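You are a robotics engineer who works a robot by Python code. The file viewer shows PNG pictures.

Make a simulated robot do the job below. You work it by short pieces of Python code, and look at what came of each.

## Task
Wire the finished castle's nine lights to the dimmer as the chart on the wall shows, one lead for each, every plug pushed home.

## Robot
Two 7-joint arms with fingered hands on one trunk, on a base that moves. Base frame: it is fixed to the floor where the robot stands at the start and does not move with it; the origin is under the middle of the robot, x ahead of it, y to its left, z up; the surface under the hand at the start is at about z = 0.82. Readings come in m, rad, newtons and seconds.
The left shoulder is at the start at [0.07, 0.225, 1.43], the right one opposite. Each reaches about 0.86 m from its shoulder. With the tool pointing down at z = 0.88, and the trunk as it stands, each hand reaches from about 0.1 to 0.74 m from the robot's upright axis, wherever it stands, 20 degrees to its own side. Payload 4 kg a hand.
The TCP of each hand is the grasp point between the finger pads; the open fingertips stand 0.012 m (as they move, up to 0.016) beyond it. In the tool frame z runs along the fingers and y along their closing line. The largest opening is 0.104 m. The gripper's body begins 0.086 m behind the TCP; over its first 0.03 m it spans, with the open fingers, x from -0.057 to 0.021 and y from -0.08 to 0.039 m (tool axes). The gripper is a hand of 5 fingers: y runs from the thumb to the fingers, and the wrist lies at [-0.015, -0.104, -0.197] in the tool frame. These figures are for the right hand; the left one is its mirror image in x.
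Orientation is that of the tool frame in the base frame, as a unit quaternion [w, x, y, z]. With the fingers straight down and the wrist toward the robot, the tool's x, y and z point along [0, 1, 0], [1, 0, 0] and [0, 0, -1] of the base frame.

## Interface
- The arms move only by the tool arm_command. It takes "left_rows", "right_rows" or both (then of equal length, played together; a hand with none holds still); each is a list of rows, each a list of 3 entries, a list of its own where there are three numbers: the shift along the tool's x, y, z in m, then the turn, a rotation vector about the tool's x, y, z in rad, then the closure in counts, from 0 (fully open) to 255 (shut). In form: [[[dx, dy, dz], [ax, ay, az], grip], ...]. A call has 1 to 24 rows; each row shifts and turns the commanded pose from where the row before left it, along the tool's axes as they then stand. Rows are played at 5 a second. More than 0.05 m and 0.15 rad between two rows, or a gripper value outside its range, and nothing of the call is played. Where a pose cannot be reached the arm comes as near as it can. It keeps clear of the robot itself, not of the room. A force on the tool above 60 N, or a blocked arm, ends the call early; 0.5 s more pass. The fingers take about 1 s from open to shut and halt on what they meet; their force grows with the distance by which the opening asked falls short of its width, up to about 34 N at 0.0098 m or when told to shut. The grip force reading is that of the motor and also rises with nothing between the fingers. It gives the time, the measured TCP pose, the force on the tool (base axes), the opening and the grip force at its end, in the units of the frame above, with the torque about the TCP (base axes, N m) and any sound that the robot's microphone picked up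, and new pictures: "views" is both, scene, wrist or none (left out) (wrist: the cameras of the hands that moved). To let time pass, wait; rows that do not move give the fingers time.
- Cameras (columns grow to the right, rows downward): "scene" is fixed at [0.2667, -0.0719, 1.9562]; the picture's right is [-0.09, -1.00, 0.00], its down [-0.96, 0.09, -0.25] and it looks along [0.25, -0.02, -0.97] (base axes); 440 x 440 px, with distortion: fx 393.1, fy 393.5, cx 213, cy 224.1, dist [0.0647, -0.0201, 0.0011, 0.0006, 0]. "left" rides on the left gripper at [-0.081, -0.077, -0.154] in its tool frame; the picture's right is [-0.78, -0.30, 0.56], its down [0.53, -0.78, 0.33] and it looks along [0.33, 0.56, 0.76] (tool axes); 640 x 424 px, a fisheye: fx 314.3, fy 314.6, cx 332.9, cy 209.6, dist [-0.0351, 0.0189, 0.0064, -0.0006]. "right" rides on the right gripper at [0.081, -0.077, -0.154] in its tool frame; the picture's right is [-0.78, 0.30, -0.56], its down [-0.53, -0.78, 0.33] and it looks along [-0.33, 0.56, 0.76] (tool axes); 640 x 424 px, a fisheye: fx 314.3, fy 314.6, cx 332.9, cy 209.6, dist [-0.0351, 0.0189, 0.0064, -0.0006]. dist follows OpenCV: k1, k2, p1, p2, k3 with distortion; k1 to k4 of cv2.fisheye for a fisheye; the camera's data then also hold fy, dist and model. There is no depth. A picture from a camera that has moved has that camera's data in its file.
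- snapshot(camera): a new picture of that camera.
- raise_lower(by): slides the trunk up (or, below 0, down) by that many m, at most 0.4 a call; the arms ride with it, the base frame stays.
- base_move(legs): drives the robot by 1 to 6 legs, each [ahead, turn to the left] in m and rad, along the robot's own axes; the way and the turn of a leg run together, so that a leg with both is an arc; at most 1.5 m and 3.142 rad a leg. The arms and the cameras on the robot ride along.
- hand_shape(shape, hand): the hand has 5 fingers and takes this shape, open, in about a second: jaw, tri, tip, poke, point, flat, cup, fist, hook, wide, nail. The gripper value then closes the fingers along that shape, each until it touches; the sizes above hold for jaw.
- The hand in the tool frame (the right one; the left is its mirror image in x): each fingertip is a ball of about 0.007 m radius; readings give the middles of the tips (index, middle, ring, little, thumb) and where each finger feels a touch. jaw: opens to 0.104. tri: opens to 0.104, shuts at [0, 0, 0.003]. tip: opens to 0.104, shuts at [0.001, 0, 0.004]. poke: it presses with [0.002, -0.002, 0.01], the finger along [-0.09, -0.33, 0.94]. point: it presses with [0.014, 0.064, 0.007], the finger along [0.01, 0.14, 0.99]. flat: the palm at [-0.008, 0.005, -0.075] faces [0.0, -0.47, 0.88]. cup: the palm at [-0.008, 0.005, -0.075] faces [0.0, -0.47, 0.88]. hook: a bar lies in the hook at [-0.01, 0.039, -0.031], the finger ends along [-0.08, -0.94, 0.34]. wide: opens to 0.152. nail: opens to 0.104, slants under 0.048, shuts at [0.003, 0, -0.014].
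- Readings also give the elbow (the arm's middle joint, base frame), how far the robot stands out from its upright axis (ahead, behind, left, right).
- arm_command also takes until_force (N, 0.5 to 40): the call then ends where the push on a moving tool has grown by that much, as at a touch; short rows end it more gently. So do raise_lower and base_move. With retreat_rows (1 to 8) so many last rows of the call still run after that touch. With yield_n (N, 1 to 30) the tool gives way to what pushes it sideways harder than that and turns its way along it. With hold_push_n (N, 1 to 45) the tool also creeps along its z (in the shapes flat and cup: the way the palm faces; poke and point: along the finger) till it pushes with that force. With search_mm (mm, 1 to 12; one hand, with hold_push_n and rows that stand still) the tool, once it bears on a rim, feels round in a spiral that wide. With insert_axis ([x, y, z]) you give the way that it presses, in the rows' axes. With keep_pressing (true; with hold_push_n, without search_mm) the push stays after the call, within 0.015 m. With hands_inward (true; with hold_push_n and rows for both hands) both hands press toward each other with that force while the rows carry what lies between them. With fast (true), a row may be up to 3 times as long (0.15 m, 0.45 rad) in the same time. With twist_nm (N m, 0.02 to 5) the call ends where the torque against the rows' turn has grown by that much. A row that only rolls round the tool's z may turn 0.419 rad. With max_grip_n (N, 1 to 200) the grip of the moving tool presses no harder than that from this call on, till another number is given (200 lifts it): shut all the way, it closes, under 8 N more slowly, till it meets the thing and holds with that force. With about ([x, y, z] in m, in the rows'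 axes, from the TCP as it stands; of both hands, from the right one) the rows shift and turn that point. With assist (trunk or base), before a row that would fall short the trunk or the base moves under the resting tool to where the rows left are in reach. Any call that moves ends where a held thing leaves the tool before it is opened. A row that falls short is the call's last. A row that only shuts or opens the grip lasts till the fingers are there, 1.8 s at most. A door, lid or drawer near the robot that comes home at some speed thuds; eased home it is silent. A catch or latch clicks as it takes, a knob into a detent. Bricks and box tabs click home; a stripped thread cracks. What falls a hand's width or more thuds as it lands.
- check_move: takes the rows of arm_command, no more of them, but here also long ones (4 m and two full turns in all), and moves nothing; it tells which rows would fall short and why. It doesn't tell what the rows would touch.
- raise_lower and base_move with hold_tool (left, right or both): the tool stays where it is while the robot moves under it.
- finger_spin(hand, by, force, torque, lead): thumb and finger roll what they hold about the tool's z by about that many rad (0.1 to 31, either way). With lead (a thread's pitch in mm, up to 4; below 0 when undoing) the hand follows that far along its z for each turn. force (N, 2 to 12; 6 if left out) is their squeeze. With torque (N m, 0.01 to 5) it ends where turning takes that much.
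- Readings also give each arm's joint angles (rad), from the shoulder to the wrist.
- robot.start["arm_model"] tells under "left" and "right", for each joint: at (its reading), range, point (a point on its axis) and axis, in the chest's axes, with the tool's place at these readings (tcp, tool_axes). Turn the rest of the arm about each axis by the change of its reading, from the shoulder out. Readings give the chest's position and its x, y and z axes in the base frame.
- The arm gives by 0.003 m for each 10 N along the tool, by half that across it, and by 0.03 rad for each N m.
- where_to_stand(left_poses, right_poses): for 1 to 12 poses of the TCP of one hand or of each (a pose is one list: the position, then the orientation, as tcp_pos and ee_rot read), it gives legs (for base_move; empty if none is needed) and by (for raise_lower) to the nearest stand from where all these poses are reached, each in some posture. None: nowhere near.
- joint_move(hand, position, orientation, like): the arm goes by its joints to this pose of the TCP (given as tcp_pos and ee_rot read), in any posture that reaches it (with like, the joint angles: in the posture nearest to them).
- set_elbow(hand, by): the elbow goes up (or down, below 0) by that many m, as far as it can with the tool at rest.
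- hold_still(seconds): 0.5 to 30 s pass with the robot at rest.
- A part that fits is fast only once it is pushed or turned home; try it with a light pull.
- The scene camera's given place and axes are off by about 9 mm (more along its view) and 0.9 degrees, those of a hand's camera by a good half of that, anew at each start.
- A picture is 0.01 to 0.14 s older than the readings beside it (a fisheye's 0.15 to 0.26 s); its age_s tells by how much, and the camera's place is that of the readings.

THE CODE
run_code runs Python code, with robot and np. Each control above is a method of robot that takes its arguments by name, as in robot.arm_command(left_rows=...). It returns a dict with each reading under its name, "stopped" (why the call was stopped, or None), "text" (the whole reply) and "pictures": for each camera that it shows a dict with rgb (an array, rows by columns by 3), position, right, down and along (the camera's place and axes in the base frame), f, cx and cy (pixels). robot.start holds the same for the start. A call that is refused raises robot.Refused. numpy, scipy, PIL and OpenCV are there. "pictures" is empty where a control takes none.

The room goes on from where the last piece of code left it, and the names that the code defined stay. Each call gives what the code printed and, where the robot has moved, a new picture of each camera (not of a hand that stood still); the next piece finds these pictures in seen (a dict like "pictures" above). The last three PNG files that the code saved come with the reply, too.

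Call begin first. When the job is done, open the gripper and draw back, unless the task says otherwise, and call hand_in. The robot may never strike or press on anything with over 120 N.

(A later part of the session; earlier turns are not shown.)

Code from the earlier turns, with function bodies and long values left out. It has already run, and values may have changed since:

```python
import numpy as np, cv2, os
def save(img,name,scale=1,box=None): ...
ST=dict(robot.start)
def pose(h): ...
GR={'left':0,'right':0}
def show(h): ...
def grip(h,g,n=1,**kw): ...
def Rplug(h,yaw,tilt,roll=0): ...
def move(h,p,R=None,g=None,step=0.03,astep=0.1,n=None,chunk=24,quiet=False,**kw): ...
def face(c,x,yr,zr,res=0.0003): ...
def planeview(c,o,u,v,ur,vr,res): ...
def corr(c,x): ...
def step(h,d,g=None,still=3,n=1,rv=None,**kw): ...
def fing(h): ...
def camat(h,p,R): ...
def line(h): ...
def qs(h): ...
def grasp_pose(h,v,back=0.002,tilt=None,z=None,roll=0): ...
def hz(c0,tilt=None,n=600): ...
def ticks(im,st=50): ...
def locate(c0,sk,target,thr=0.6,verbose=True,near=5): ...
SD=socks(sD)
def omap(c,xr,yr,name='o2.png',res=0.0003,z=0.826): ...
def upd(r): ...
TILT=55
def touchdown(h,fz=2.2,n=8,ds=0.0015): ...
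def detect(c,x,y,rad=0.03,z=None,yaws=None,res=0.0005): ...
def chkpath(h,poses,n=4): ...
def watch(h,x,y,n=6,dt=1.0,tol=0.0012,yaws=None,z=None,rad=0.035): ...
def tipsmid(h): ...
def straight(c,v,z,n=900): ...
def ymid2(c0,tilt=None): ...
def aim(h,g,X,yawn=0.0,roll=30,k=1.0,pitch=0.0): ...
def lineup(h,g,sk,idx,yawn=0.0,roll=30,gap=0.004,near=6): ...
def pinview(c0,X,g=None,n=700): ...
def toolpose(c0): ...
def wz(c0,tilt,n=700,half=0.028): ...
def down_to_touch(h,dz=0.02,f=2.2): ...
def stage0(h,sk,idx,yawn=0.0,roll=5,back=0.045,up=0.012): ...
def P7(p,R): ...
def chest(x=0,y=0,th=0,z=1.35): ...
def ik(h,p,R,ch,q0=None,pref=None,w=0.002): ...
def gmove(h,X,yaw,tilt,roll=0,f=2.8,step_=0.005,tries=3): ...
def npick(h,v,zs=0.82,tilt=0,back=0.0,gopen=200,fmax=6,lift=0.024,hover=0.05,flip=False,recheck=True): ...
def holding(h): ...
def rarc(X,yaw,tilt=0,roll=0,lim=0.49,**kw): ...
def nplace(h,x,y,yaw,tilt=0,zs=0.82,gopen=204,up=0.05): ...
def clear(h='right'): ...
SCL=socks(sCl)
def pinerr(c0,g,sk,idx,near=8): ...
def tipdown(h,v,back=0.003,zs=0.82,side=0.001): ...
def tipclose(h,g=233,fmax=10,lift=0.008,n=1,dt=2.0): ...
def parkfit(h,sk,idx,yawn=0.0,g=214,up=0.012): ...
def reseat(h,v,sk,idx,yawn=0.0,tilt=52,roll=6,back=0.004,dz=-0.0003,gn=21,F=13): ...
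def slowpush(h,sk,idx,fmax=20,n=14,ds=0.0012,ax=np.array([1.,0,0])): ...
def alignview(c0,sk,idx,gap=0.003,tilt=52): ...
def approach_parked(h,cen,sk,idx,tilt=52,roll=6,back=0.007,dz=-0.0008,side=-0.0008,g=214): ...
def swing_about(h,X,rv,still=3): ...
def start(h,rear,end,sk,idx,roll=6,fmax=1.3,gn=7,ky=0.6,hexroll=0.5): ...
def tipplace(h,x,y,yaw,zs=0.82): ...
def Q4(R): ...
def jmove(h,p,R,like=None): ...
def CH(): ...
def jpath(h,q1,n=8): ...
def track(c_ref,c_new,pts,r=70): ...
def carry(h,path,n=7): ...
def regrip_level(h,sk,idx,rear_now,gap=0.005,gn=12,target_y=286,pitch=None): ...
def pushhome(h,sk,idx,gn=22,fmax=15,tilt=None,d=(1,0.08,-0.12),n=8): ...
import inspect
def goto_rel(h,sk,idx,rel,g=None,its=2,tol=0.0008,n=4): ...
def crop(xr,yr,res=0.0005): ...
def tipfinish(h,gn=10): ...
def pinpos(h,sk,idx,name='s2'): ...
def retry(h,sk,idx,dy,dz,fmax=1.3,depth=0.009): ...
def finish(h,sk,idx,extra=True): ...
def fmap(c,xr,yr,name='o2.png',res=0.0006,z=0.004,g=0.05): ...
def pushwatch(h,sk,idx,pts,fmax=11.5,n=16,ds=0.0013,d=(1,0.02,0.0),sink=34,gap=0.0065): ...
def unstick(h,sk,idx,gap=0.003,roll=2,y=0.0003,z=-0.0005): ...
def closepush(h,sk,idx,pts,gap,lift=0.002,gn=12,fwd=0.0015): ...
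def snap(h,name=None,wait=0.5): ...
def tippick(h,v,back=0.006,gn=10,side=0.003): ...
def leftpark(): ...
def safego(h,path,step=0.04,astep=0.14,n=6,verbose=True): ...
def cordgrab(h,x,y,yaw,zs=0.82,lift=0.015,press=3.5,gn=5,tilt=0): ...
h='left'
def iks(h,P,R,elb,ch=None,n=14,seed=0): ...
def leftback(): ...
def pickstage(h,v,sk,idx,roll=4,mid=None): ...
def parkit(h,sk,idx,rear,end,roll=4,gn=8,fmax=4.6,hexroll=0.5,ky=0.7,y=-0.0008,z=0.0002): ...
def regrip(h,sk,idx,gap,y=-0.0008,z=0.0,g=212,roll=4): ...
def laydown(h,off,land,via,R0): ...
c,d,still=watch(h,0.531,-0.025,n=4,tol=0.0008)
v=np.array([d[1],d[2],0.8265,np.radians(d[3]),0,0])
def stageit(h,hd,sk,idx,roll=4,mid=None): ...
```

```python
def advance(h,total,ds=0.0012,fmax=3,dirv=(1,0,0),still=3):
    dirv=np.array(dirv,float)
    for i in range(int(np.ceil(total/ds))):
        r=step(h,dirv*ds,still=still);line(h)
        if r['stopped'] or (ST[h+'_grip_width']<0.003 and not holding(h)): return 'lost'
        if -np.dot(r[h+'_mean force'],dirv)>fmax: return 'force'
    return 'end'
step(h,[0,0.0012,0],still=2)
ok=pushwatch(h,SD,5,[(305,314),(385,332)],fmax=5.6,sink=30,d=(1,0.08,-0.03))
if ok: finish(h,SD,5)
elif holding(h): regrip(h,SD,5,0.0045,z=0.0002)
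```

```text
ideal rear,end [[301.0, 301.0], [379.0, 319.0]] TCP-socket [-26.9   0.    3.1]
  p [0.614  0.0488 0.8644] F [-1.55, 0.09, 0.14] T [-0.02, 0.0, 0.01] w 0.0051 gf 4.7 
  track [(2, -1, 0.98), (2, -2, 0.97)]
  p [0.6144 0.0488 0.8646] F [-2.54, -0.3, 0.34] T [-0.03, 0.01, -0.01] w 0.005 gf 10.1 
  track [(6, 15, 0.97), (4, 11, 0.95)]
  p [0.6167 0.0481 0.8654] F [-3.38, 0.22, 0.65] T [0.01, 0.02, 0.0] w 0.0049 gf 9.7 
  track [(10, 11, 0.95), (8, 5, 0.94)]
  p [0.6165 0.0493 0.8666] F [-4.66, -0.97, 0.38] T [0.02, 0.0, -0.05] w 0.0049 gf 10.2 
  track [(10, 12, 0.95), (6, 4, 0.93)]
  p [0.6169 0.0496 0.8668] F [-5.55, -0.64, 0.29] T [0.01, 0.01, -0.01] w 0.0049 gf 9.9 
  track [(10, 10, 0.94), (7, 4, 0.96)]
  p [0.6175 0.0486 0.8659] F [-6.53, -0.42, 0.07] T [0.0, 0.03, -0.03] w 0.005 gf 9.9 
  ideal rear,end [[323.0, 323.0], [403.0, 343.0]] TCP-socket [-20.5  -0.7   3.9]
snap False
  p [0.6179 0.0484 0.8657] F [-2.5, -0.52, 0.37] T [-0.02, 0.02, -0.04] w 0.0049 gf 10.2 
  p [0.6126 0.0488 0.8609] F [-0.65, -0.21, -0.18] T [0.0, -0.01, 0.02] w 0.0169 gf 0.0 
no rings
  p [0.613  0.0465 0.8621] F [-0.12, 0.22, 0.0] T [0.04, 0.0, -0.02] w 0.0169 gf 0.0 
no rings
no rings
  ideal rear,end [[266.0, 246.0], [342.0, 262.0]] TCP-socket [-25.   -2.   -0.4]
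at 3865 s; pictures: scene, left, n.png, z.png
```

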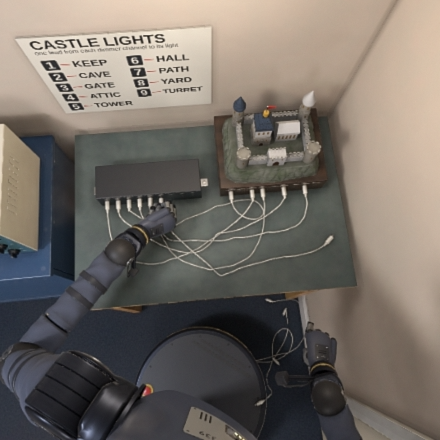

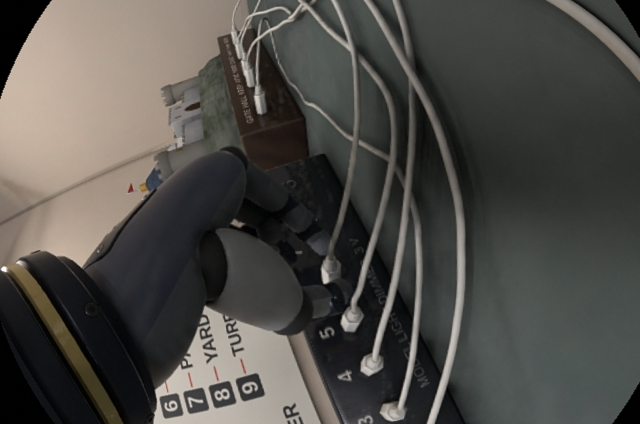

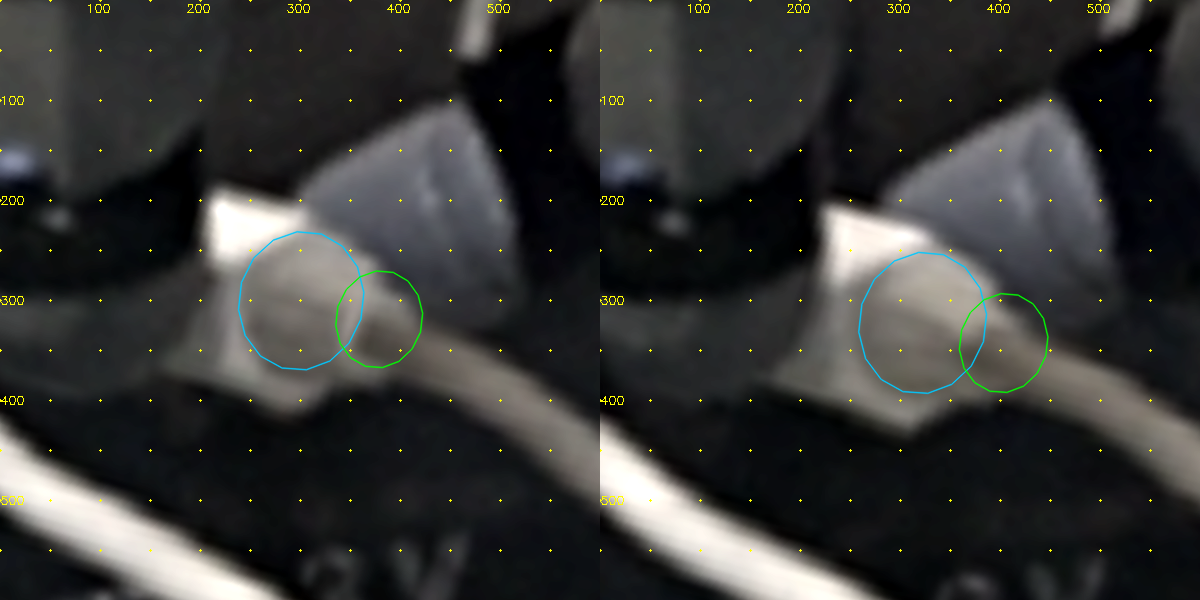

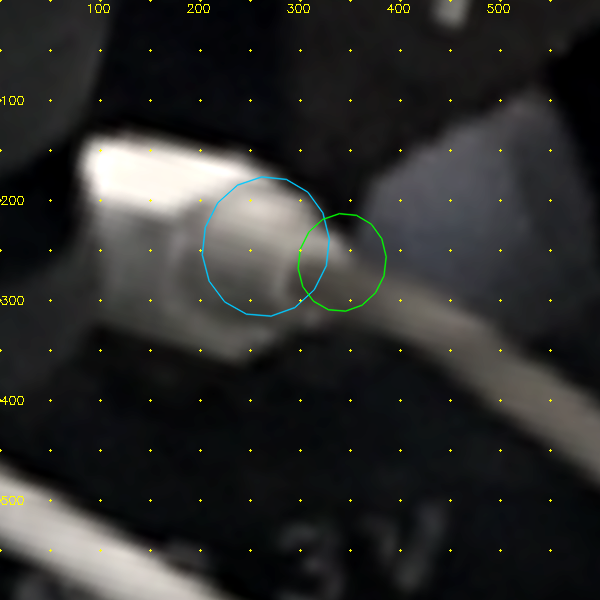

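```python
step(h,[0,0.0015,0.0005],still=2)
ok=closepush(h,SD,5,[(290,280),(362,298)],0.0045,fwd=0.002,lift=0.0007)
```

```text
p [0.6156 0.0486 0.8627] F [-0.21, -0.54, 0.18] T [-0.04, 0.04, -0.02] w 0.012 gf 12.0 
  p [0.6156 0.0485 0.8627] F [-0.65, 0.05, -0.08] T [-0.02, 0.0, -0.03] w 0.0119 gf 11.9 
  w 0.0119 gf 11.9 idx [-0.001, 0.0109, 0.0028] th [0.0002, -0.0109, 0.0014] touch [[-0.0011, 0.006, 0.0033], None, None, None, [-0.001, -0.0062, 0.0037]] F [-0.65, 0.05, -0.08]
  p [0.6156 0.0485 0.8627] F [0.1, -0.05, 0.36] T [0.01, 0.0, 0.0] w 0.0119 gf 11.9 
  ideal rear,end [[294.0, 276.0], [372.0, 293.0]] TCP-socket [-23.9  -0.8   1.4]
  p [0.6157 0.0484 0.8633] F [-1.83, 0.02, -0.29] T [0.0, 0.0, 0.02] w 0.0119 gf 11.9 
  track [(1, -3, 0.97), (1, -9, 0.97)]
  p [0.6161 0.0485 0.8629] F [-4.25, -0.7, 0.14] T [0.0, -0.01, 0.01] w 0.0119 gf 11.7 
  track [(3, 0, 0.97), (4, -2, 0.95)]
  p [0.6164 0.0483 0.8648] F [-6.35, -0.39, -0.03] T [0.02, 0.05, -0.05] w 0.012 gf 11.8 
  track [(5, 2, 0.98), (4, 0, 0.97)]
  p [0.6167 0.0483 0.8648] F [-7.27, -0.23, 0.32] T [-0.03, 0.0, -0.01] w 0.012 gf 12.0 
  track [(8, 5, 0.98), (6, 2, 0.99)]
  p [0.6174 0.0486 0.8625] F [-8.16, -0.53, 0.06] T [-0.03, 0.0, 0.0] w 0.012 gf 12.1 
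  track [(10, 7, 0.96), (9, 3, 0.95)]
  p [0.6198 0.0488 0.8637] F [-7.82, -0.67, 0.11] T [-0.03, 0.03, -0.03] w 0.012 gf 11.7 
  track [(10, 10, 0.93), (10, 3, 0.91)]
!! heard: snap
  p [0.6206 0.0477 0.8639] F [-6.97, 0.06, 0.19] T [0.01, 0.03, 0.02] w 0.0115 gf 11.3 
  ideal rear,end [[294.0, 292.0], [372.0, 311.0]] TCP-socket [-18.6  -1.2   2.3]
snap True
  p [0.6223 0.0472 0.8638] F [-8.09, 0.57, -0.16] T [0.03, 0.01, 0.02] w 0.0114 gf 11.9 
  p [0.6207 0.048  0.8626] F [0.3, -0.47, 0.16] T [-0.05, -0.03, -0.05] w 0.0109 gf 12.0 
  p [0.6202 0.0483 0.8622] F [2.9, -0.11, -0.28] T [-0.03, -0.01, 0.01] w 0.0107 gf 12.0 
  p [0.6202 0.0483 0.8631] F [-0.11, 0.05, -0.29] T [-0.01, 0.0, 0.01] w 0.0184 gf 0.0 
left t=3894.0 p [0.6168 0.0479 0.8931] F [ 0.6 -1.   0.2] w 0.0182 gf 0.0 elb [0.2278 0.3451 1.0556] out [0.499, 0.27, 0.482, 0.497] stop None
pull 2.9
at 3897 s; pictures: scene, left, n.png, z.png
```

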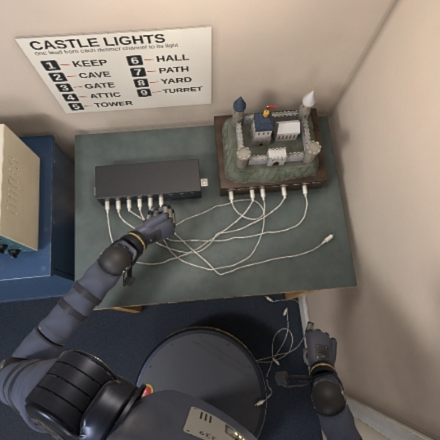

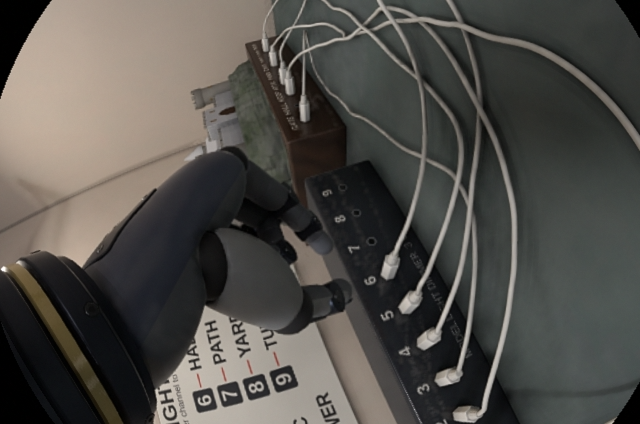

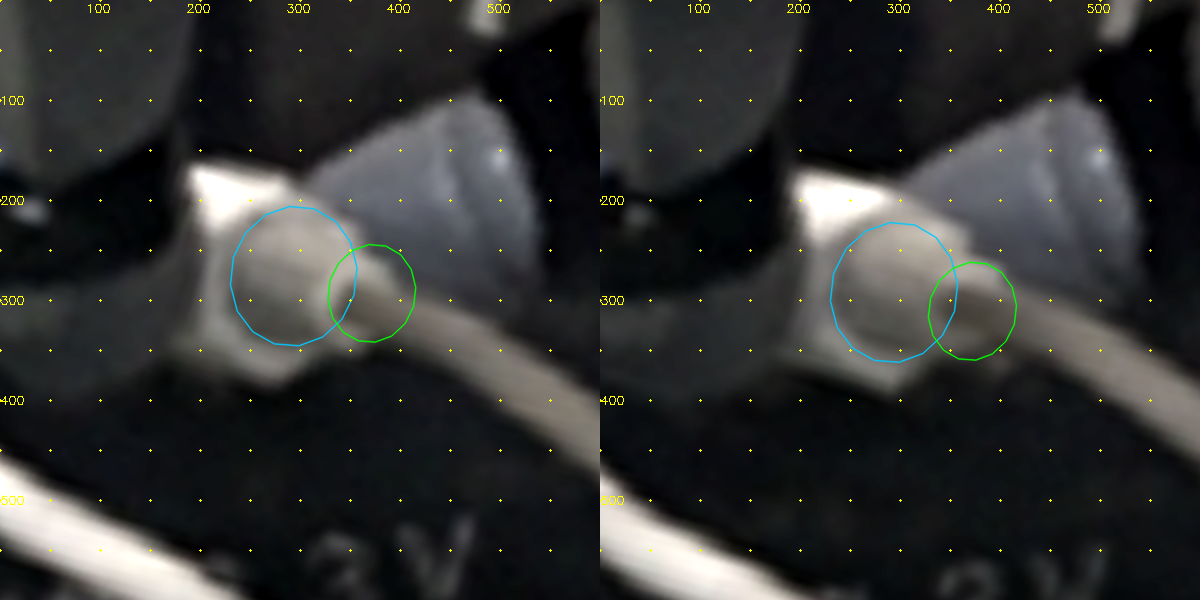

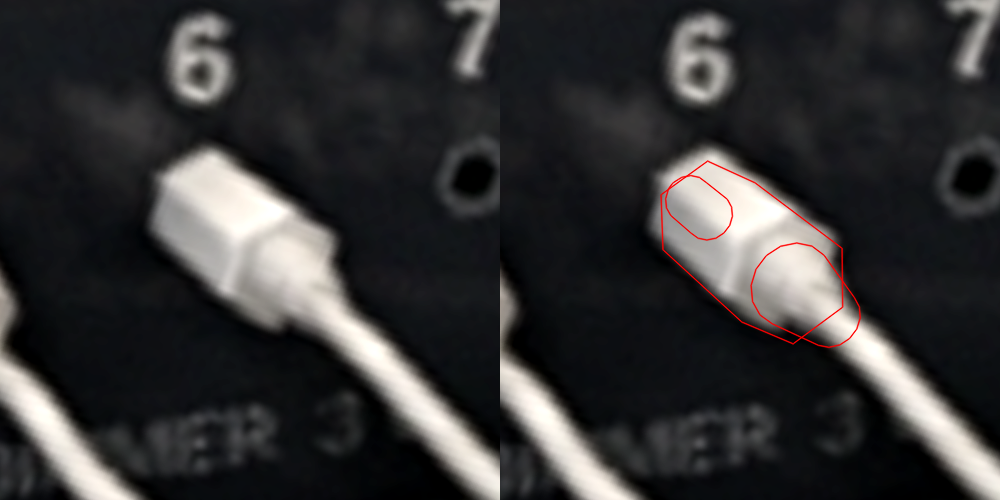

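```python
move(h,[0.50,-0.15,0.93],Rplug(h,-10,30,10),g=206,step=0.035,astep=0.13,quiet=True)
upd(robot.raise_lower(by=-0.04,hold_tool='left'))
move(h,[0.46,-0.385,0.905],Rplug(h,-25,35,10),g=206,step=0.035,astep=0.12,quiet=True);clear(h)
c,d,still=watch(h,0.485,-0.43,n=4)
omap(c,(0.41,0.55),(-0.5,-0.35),res=0.0003)
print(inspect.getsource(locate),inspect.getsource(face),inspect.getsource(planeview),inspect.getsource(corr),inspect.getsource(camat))
```

```text
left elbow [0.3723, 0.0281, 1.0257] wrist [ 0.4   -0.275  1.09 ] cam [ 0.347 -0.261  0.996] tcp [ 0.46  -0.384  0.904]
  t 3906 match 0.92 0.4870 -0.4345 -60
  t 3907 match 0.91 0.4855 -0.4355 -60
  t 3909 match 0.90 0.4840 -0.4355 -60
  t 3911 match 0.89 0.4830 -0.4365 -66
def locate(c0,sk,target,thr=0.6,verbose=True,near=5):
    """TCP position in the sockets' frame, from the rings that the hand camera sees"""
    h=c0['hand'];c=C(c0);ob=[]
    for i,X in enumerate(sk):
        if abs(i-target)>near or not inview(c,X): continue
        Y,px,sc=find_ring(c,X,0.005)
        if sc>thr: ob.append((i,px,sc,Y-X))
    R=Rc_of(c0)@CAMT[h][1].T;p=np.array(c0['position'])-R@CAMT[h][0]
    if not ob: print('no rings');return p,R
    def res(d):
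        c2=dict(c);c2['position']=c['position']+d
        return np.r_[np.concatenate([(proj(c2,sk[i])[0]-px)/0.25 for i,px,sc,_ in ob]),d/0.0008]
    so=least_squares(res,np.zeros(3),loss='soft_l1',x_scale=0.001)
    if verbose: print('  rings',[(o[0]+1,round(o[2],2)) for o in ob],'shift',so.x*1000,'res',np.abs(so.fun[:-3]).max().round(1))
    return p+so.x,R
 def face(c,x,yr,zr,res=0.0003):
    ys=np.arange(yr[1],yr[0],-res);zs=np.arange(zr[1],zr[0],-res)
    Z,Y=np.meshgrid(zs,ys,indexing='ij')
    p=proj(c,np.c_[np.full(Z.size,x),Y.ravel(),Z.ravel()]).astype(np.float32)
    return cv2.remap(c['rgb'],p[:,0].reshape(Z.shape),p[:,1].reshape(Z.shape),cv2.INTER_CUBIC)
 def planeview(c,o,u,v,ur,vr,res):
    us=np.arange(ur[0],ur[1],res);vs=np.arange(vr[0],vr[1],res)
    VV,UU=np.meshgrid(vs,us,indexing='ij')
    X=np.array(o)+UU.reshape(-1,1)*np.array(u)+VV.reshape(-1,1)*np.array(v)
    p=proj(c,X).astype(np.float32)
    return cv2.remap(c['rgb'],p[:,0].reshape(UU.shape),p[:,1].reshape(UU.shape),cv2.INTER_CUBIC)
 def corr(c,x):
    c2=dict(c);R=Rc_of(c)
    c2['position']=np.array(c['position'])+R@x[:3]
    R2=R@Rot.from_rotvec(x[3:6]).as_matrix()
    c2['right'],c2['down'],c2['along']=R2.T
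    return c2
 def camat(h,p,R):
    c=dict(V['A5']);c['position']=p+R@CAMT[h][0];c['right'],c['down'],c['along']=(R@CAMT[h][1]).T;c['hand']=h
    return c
at 3911 s; pictures: scene, right, left, o2.png
```

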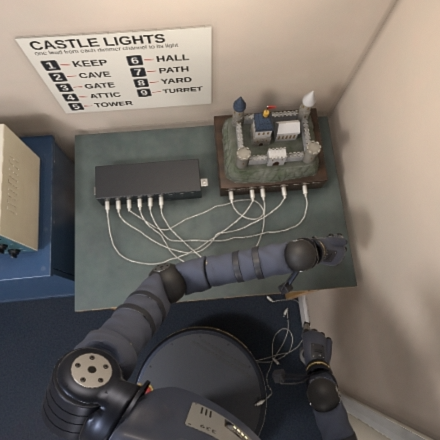

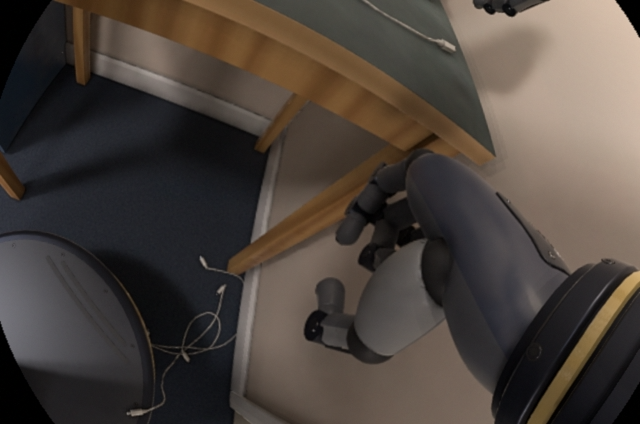

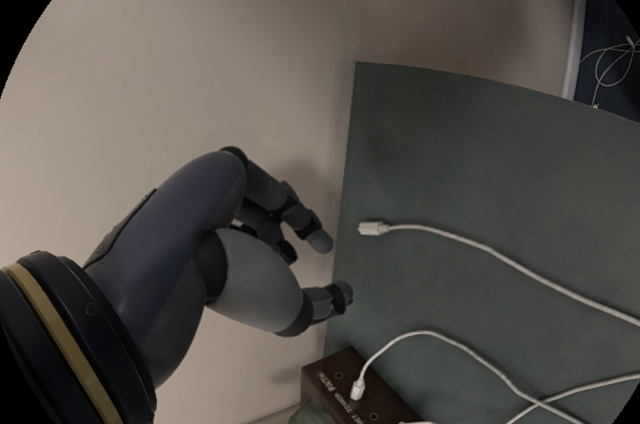

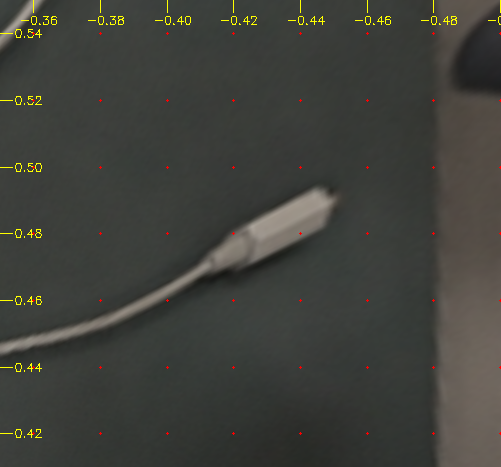

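```python
import time, inspect
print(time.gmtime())
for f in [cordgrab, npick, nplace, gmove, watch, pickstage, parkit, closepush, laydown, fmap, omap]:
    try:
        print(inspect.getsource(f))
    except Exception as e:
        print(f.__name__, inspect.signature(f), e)
show()
```

```text
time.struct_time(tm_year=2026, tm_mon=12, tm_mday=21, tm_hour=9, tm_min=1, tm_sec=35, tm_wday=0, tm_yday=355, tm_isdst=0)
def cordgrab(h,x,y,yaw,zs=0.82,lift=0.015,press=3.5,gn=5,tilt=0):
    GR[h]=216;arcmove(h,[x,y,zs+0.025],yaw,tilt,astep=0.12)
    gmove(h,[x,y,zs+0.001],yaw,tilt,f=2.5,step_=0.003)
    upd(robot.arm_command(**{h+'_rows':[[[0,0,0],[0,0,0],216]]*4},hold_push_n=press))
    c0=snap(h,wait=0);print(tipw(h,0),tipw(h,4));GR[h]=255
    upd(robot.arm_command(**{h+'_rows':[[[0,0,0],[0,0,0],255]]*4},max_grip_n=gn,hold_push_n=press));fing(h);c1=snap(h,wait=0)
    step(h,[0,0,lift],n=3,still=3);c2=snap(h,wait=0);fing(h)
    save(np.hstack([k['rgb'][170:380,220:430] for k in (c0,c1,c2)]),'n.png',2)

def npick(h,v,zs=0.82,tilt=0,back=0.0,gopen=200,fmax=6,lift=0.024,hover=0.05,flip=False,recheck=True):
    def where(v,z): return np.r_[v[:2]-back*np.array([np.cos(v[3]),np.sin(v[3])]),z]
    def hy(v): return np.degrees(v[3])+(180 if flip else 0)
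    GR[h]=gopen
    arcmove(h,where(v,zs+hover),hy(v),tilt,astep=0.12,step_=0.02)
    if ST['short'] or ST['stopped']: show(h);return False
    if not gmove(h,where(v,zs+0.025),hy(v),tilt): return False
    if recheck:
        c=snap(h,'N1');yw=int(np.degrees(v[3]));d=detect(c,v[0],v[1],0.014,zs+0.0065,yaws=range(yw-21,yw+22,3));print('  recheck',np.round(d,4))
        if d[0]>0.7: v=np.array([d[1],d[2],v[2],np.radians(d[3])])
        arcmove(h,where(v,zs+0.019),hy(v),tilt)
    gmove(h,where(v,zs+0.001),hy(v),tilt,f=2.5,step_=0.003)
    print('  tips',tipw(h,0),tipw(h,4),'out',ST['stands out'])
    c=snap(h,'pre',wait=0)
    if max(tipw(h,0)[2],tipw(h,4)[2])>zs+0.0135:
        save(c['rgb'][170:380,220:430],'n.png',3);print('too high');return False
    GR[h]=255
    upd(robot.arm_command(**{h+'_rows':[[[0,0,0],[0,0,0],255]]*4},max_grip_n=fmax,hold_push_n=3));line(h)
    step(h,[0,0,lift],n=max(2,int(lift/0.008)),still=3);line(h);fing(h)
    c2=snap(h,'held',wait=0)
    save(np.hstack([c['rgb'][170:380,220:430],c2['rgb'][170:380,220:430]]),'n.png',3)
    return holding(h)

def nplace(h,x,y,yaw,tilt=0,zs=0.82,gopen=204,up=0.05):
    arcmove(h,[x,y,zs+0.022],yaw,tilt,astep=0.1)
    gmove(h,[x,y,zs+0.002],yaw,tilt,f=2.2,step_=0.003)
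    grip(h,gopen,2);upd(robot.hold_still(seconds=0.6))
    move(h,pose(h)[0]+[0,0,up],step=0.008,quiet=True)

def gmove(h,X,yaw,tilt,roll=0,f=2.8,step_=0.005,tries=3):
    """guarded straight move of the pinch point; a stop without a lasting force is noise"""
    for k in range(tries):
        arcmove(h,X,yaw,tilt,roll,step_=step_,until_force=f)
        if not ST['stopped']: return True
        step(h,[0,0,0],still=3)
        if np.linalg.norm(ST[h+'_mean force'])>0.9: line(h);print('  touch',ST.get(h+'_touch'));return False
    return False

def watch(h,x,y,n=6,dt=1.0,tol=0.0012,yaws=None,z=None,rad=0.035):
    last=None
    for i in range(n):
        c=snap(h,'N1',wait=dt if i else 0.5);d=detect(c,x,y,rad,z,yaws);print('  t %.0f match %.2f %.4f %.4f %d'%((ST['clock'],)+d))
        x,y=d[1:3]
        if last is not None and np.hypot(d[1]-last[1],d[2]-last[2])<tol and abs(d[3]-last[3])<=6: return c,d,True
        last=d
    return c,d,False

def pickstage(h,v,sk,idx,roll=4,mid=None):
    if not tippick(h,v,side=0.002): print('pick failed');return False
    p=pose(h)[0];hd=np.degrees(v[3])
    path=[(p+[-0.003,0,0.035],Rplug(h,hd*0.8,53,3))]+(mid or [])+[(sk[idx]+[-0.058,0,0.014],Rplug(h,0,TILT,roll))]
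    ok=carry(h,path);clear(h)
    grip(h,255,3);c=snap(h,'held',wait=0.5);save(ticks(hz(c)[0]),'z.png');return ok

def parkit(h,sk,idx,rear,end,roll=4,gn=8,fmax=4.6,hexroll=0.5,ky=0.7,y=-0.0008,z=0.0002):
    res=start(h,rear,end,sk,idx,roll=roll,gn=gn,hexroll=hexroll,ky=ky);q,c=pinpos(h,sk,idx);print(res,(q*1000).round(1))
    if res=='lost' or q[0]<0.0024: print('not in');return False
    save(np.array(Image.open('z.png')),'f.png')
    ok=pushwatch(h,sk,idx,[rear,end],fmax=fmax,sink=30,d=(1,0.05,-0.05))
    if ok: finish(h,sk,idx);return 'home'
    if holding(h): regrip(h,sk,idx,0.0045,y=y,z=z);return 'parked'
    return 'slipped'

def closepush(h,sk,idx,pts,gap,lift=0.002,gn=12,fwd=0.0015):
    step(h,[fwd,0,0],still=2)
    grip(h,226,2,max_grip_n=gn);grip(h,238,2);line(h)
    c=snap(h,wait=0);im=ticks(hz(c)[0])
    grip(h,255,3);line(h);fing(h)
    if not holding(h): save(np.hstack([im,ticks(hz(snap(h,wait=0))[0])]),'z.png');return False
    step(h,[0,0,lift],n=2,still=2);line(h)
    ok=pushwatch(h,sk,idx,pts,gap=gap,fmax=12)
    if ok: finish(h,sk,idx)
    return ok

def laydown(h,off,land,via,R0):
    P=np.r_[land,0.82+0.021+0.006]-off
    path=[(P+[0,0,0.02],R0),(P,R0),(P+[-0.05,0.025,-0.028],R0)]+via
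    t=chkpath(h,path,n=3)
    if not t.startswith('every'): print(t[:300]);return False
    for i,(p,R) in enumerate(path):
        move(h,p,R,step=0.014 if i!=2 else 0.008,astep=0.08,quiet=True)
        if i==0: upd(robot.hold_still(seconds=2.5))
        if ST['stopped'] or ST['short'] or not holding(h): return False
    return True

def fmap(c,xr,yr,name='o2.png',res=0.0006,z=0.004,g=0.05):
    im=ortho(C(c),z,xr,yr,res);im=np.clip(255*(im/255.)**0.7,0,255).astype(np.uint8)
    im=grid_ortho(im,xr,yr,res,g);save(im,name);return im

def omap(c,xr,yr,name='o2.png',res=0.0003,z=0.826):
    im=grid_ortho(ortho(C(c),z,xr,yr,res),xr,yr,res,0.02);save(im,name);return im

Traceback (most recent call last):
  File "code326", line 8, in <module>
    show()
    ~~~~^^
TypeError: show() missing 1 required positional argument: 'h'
at 3911 s; pictures: none, as the robot has not moved
```

```python
c=snap('left','N1');omap(c,(0.38,0.66),(-0.5,-0.15),res=0.0004)
print(detect(c,0.483,-0.4365,0.035,None,None));show('left')
```

```text
(0.9143984317779541, np.float64(0.48200000000000004), np.float64(-0.4365), -66)
left t=3914.5 p [ 0.4599 -0.3843  0.9044] F [0.3 0.3 0.3] w 0.0213 gf 0.0 elb [0.3723 0.0281 1.0257] out [0.628, 0.27, 0.309, 0.497] stop None
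at 3915 s; pictures: scene, o2.png
```

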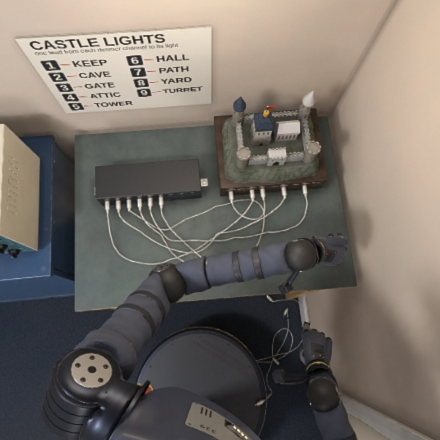

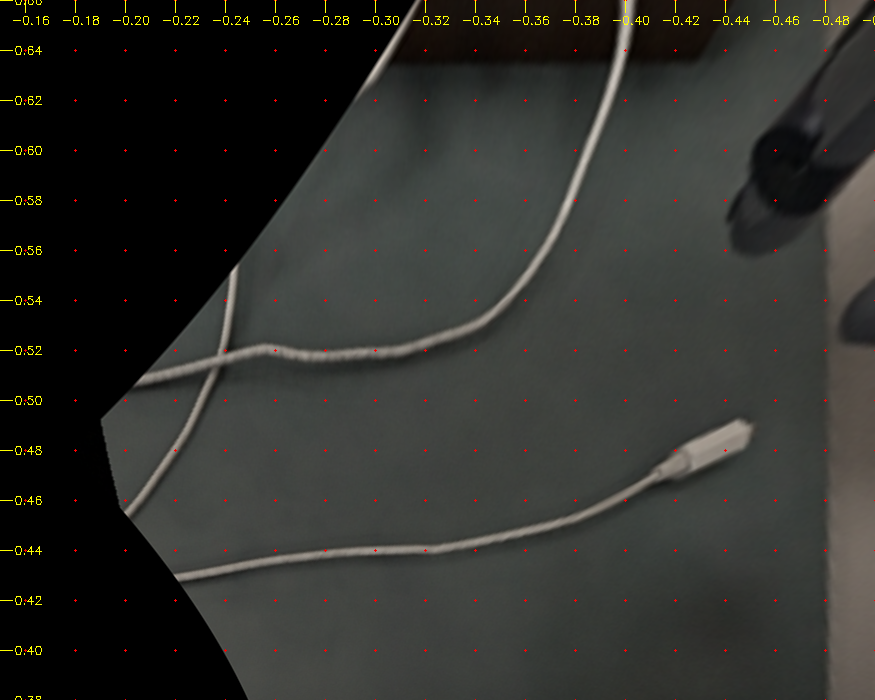

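```python
h='left'
v=np.array([0.482,-0.4365,0.8265,np.radians(-66),0,0])
p,R=grasp_pose(h,v,0.006,None,z=0.83)
print(p,chkpath(h,[(p+[0,0,0.04],R),(p,R)],n=4)[:600]); print(ST['chest'] if 'chest' in ST else [k for k in ST])
```

```text
[ 0.4784 -0.4284  0.832 ] every row is in reach
left fingertips at the last pose, as now bent (base frame): [[0.465, -0.438, 0.83], [0.469, -0.397, 0.867], [0.473, -0.398, 0.885], [0.475, -0.397, 0.898], [0.497, -0.423, 0.831]]
['stopped', 'text', 'clock', 'left_tcp_pos', 'left_ee_rot', 'left_wrist_force', 'left_torque', 'left_grip_width', 'left_grasp_force', 'left_shape', 'left_fingertips', 'left_joint angles', 'left_elbow', 'right_tcp_pos', 'right_ee_rot', 'right_wrist_force', 'right_torque', 'right_grip_width', 'right_grasp_force', 'right_shape', 'right_fingertips', 'right_joint angles', 'right_elbow', 'trunk travel left (down, up)', 'robot x, y, heading', 'stands out', 'chest position', 'chest axes', 'pictures', 'arm_model', "left joints allow a turn about the tool's z of", "right joints allow a turn about the tool's z of", 'stopped in row 13 (left hand)', 'stopped in row 4 (left hand)', 'heard', 'stopped in row 11 (left hand)', 'stopped in row 10 (left hand)', 'stopped in row 6 (left hand)', 'stopped in row 2 (left hand)', 'stopped in row 17 (left hand)', 'stopped in row 12 (left hand)', 'left hand out of reach, approached as far as the arm can', 'short', 'stopped in row 8 (left hand)', 'a touch in row 10; it went on from row 11', 'stopped in row 1 (left hand)', 'stopped in row 7 (left hand)', 'stopped in row 8 (right hand)', 'right hand out of reach, approached as far as the arm can', 'stopped in row 3 (left hand)', 'stopped in row 9 (left hand)', 'stopped in row 7 (right hand)', 'stopped in row 2 (right hand)', 'a touch in row 9;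 it went on from row 11', 'stopped in row 5 (left hand)', 'the right forearm leant on something, up to 6 N', 'left_mean force', 'right_mean force']
at 3918 s; pictures: scene
```

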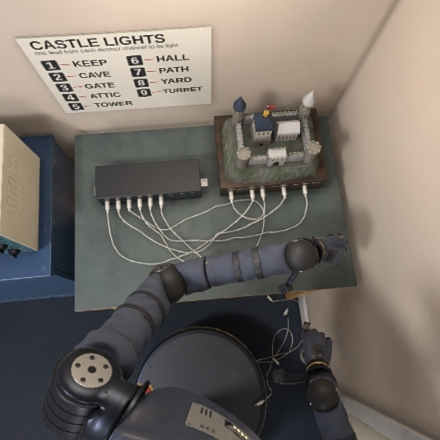

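```python
print(ST['the right forearm leant on something, up to 6 N'], ST['chest position'])
upd(robot.raise_lower(by=-0.04));line(h)
ok=tipdown(h,v,back=0.006,side=0.002);print(ok,tipdown.v);show(h);fing(h)
```

```text
[0.0004, 0.0006, 1.2726]
  p [ 0.4614 -0.3846  0.8654] F None T [0.01, 0.0, 0.01] w 0.0213 gf 0.1 
plug [ 0.4784 -0.4363  0.8265] [-70.4   0.   28.6] n [30] med 0.68
  p [ 0.4776 -0.4266  0.8311] F [0.36, -0.24, 1.03] T [0.0, 0.02, -0.01] w 0.0209 gf 0.1 
  p [ 0.4777 -0.4266  0.831 ] F [0.03, 0.04, 3.14] T [-0.02, -0.02, 0.02] w 0.0226 gf 4.3 
  tips [ 0.4636 -0.4345  0.829 ] [ 0.4955 -0.4212  0.83  ] [[-0.0036, 0.0176, 0.0119], None, None, None, [-0.0029, -0.0205, 0.0117]]
False [ 0.4784 -0.4363  0.8265 -1.2294  0.      0.5   ]
left t=3930.7 p [ 0.4777 -0.4266  0.831 ] F [ 0.5 -0.5  2.2] w 0.0226 gf 4.3 elb [0.3933 0.0269 1.0057] out [0.662, 0.27, 0.331, 0.497] stop None
  w 0.0226 gf 4.3 idx [-0.0001, 0.0159, 0.0034] th [-0.0003, -0.0186, 0.0013] touch [[-0.0036, 0.0176, 0.0119], None, None, None, [-0.0029, -0.0205, 0.0117]] F [0.03, 0.04, 3.14]
at 3931 s; pictures: scene, right, left, f.png, z.png
```

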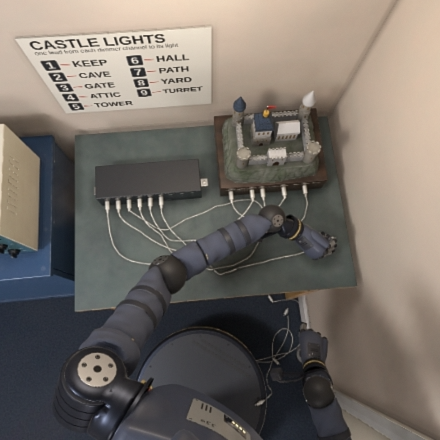

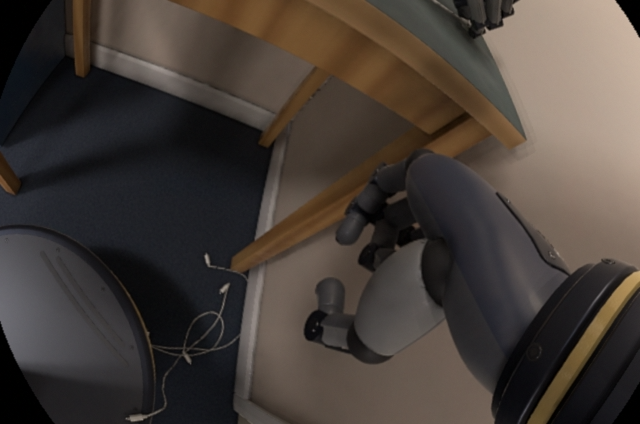

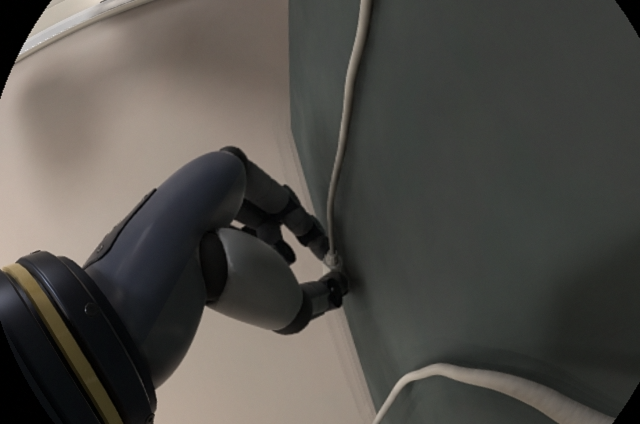

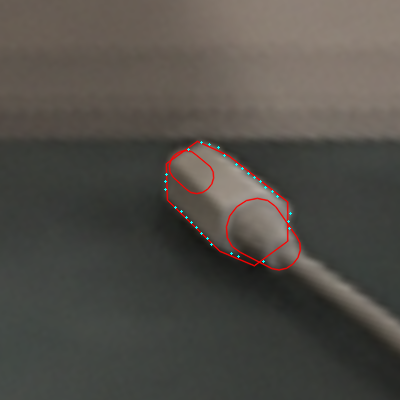

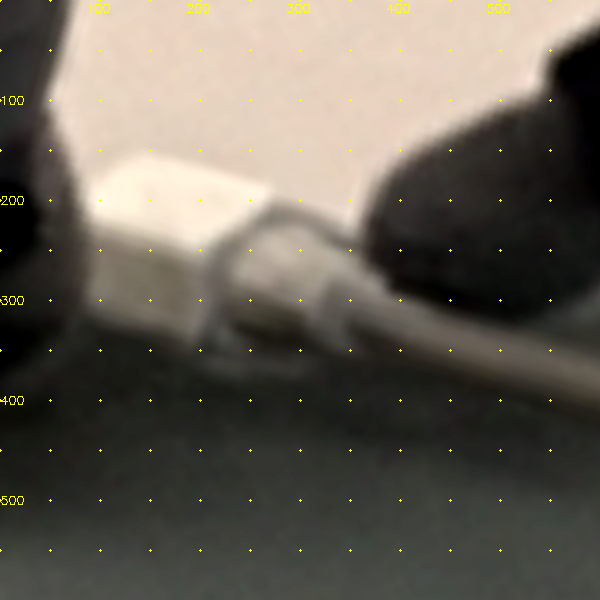

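```python
ok=tipfinish(h,10);print(ok)
if ok:
    upd(robot.raise_lower(by=0.0)) if False else None
    p=pose(h)[0]
    print(stageit(h,-70,SCL,1,roll=3,mid=[([0.50,-0.33,0.89],Rplug(h,-35,53,3)),([0.54,-0.23,0.885],Rplug(h,-10,53,3))]));show(h)
```

```text
p [ 0.4756 -0.4272  0.8291] F [-0.42, 0.46, 3.77] T [-0.04, 0.02, 0.03] w 0.0123 gf 9.4 
  p [ 0.4777 -0.4267  0.8393] F [0.23, -0.05, -0.05] T [0.01, 0.04, 0.03] w 0.0112 gf 4.8 
  w 0.0112 gf 4.8 idx [-0.0011, 0.0096, 0.0044] th [-0.0003, -0.0122, 0.0025] touch [[-0.0014, 0.0049, 0.0045], None, None, None, [-0.0019, -0.0059, 0.0035]] F [0.23, -0.05, -0.05]
True
Traceback (most recent call last):
  File "code330", line 5, in <module>
    print(stageit(h,-70,SCL,1,roll=3,mid=[([0.50,-0.33,0.89],Rplug(h,-35,53,3)),([0.54,-0.23,0.885],Rplug(h,-10,53,3))]));show(h)
          ~~~~~~~^^^^^^^^^^^^^^^^^^^^^^^^^^^^^^^^^^^^^^^^^^^^^^^^^^^^^^^^^^^^^^^^^^^^^^^^^^^^^^^^^^^^^^^^^^^^^^^^^^^^^^^
  File "code321", line 4, in stageit
    ok=carry(h,path);clear(h)
  File "code195", line 2, in carry
    t=chkpath(h,path,n=n)
  File "code114", line 7, in chkpath
    return robot.check_move(**{h+'_rows':rows})['text']
           ~~~~~~~~~~~~~~~~^^^^^^^^^^^^^^^^^^^^
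Refused: the rows must be a list of 1 to 24 entries
at 3939 s; pictures: scene, left, n.png
```

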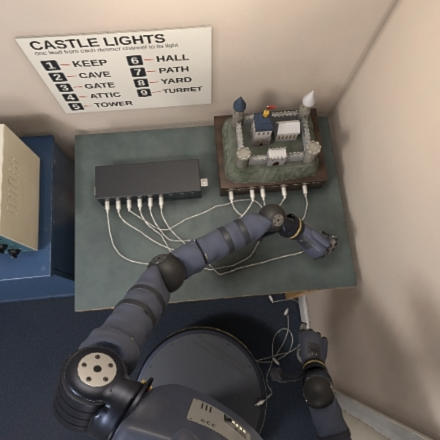

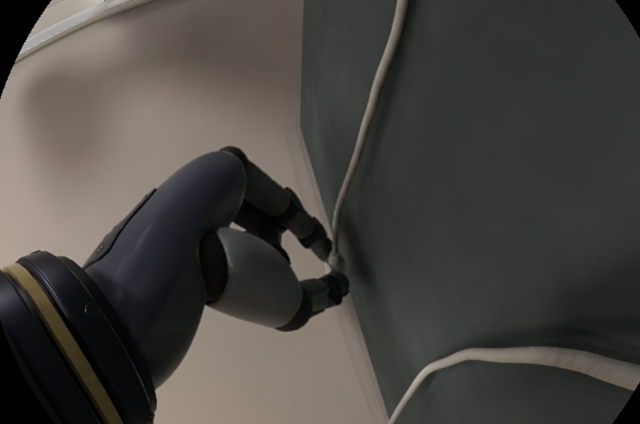

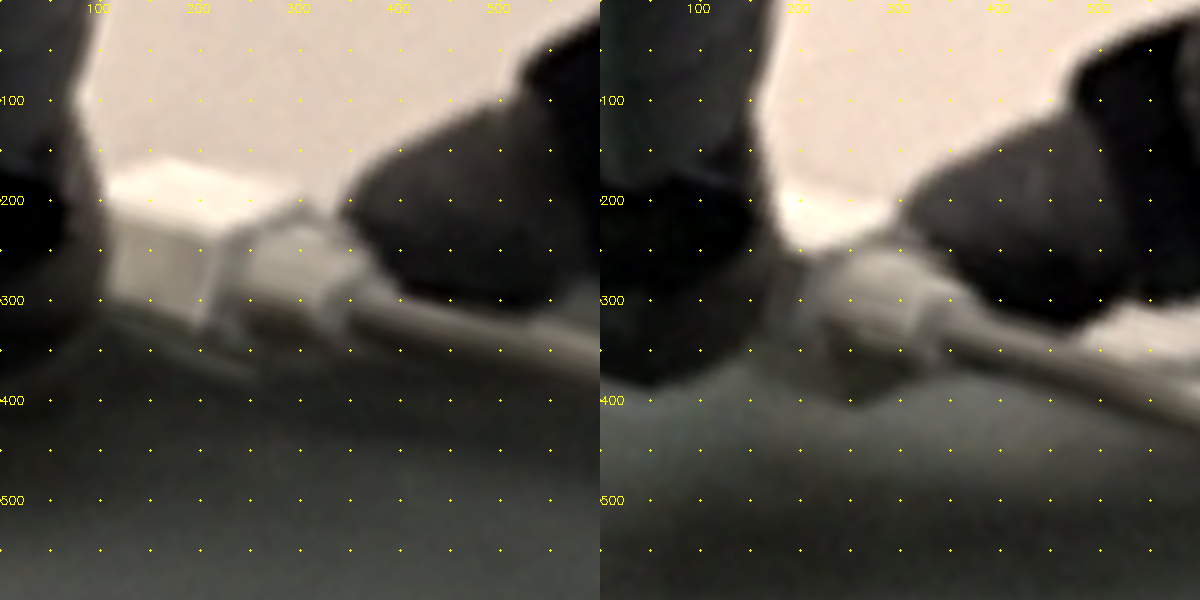

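```python
def stageit(h,hd,sk,idx,roll=4,mid=None):
    p=pose(h)[0]
    path=[(p+[-0.003,0,0.035],Rplug(h,hd*0.8,53,3))]+(mid or [])+[(sk[idx]+[-0.058,0,0.014],Rplug(h,0,TILT,roll))]
    ok=carry(h,path,n=min(7,24//len(path)));clear(h)
    grip(h,255,3);c=snap(h,'held',wait=0.5);save(ticks(hz(c)[0]),'z.png');return ok
grip(h,255,2)
print(stageit(h,-70,SCL,1,roll=3,mid=[([0.50,-0.33,0.88],Rplug(h,-35,53,3)),([0.54,-0.23,0.88],Rplug(h,-10,53,3))]));show(h)
```

```text
w 0.0106 gf 4.5 idx [-0.0007, 0.0113, 0.0037] th [-0.0007, -0.0116, 0.0013] touch [[-0.0018, 0.0064, 0.0041], None, None, None, [-0.001, -0.0066, 0.0044]] F [0.09, 0.07, -0.24]
[0.19, 0.346, -0.469, 1.892, -0.084, -0.939, -0.663]
   left elbow [0.3088, 0.1844, 0.9293] wrist [ 0.43  -0.091  1.006] cam [ 0.41  -0.113  0.901] tcp [ 0.583 -0.188  0.875]
True
left t=3952.4 p [ 0.5828 -0.1881  0.8746] F [ 0.9 -0.6 -0.4] w 0.0097 gf 4.2 elb [0.3088 0.1844 0.9293] out [0.604, 0.27, 0.4, 0.497] stop None
at 3953 s; pictures: scene, left, z.png
```

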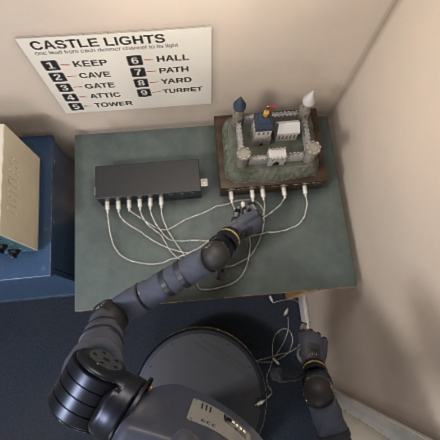

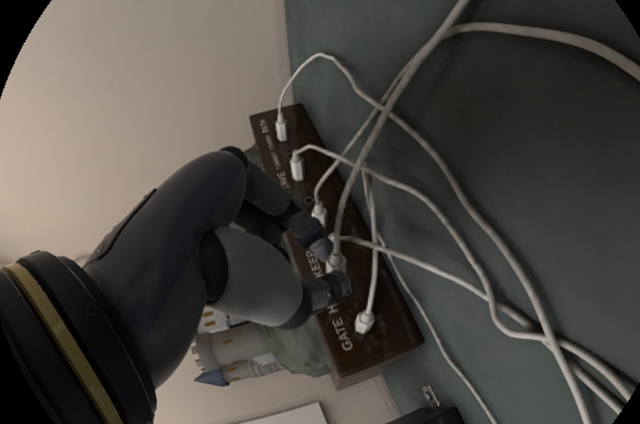

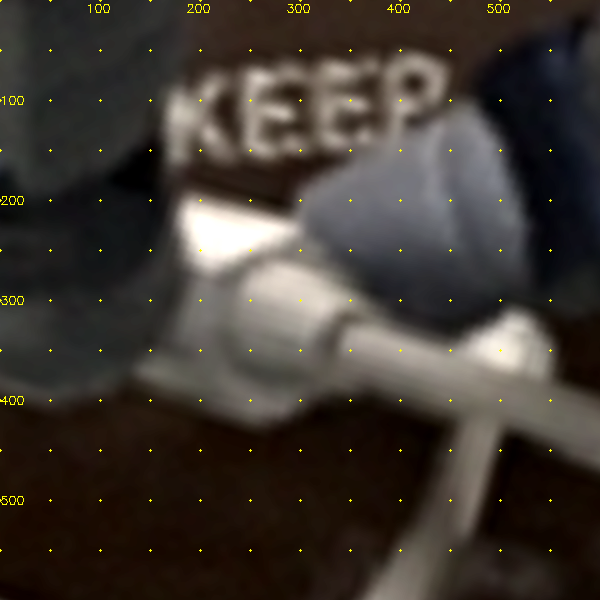

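```python
move(h,[0.53,-0.25,0.875],Rplug(h,-10,TILT,0),step=0.015,quiet=True)
move(h,[0.475,-0.31,0.865],Rplug(h,-15,TILT,0),step=0.015,quiet=True)
print(holding(h))
tipplace(h,0.475,-0.31,-15)
c,d,ok=watch(h,0.48,-0.312);omap(c,(0.38,0.6),(-0.42,-0.2),res=0.0004)
```

```text
True
left t=3962.7 p [ 0.4761 -0.3107  0.832 ] F [1.5 0.5 2. ] w 0.0082 gf 5.9 elb [0.2926 0.1311 0.9208] out [0.586, 0.27, 0.345, 0.497] stop stopped in row 10 (left hand): the force on the tool changed by as much as was asked; the commanded pose now lies on the row's line, as far along as the tool got
  t 3968 match 0.85 0.4945 -0.3210 -30
  t 3970 match 0.85 0.4950 -0.3210 -30
at 3970 s; pictures: scene, left, o2.png
```

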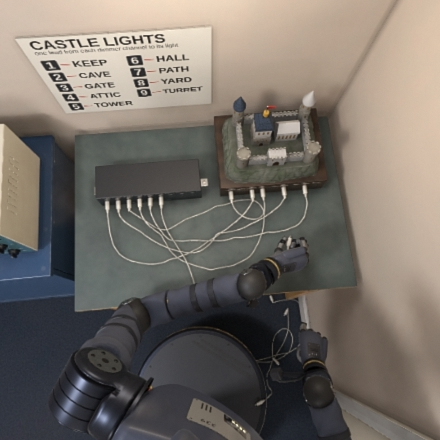

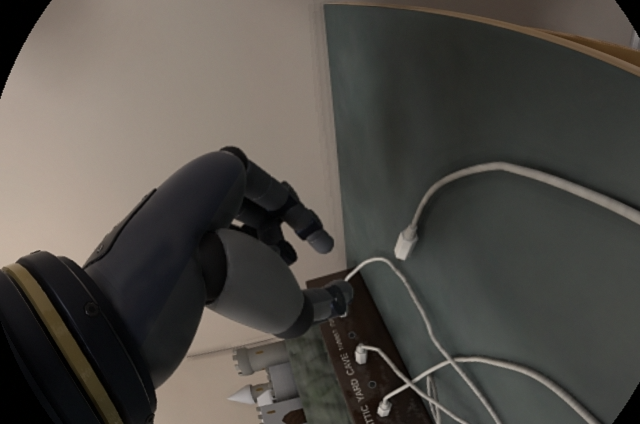

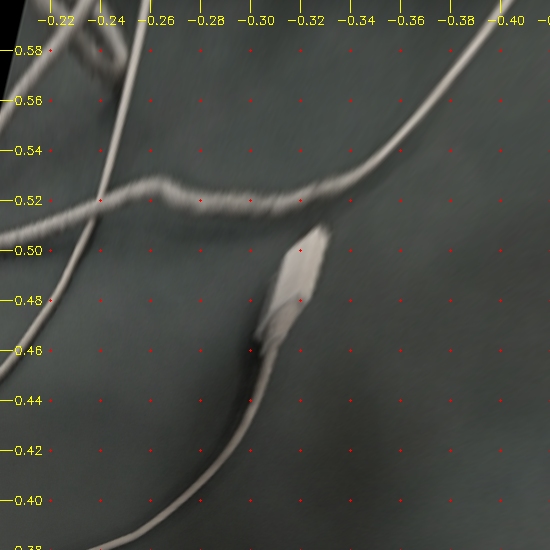

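```python
v=np.array([0.494,-0.321,0.8265,np.radians(-27),0,0])
ok=tipdown(h,v,back=0.006,side=0.002);print(ok,tipdown.v);fing(h)
```

```text
plug [ 0.486  -0.3171  0.8265] [-19.5   0.   28.6] n [25] med 0.66
  p [ 0.4786 -0.3131  0.8286] F [0.19, -0.15, 0.28] T [0.03, -0.04, 0.03] w 0.0218 gf 0.2 
  p [ 0.4784 -0.3145  0.8291] F [-0.4, -0.23, 1.17] T [-0.01, -0.04, -0.01] w 0.0199 gf 0.1 
  p [ 0.4779 -0.3143  0.829 ] F [-0.21, -0.11, 2.97] T [0.0, -0.03, 0.04] w 0.0201 gf 0.0 
  tips [ 0.4752 -0.3321  0.8272] [ 0.4867 -0.2978  0.8282] [[-0.0026, 0.0203, 0.0136], None, None, None, [-0.0026, -0.0207, 0.0125]]
True [ 0.486  -0.3171  0.8265 -0.3399  0.      0.5   ]
  w 0.0201 gf 0.0 idx [0.0004, 0.0177, 0.0039] th [0.001, -0.0185, 0.0027] touch [[-0.0026, 0.0203, 0.0136], None, None, None, [-0.0026, -0.0207, 0.0125]] F [-0.21, -0.11, 2.97]
at 3982 s; pictures: scene, left, f.png, z.png
```

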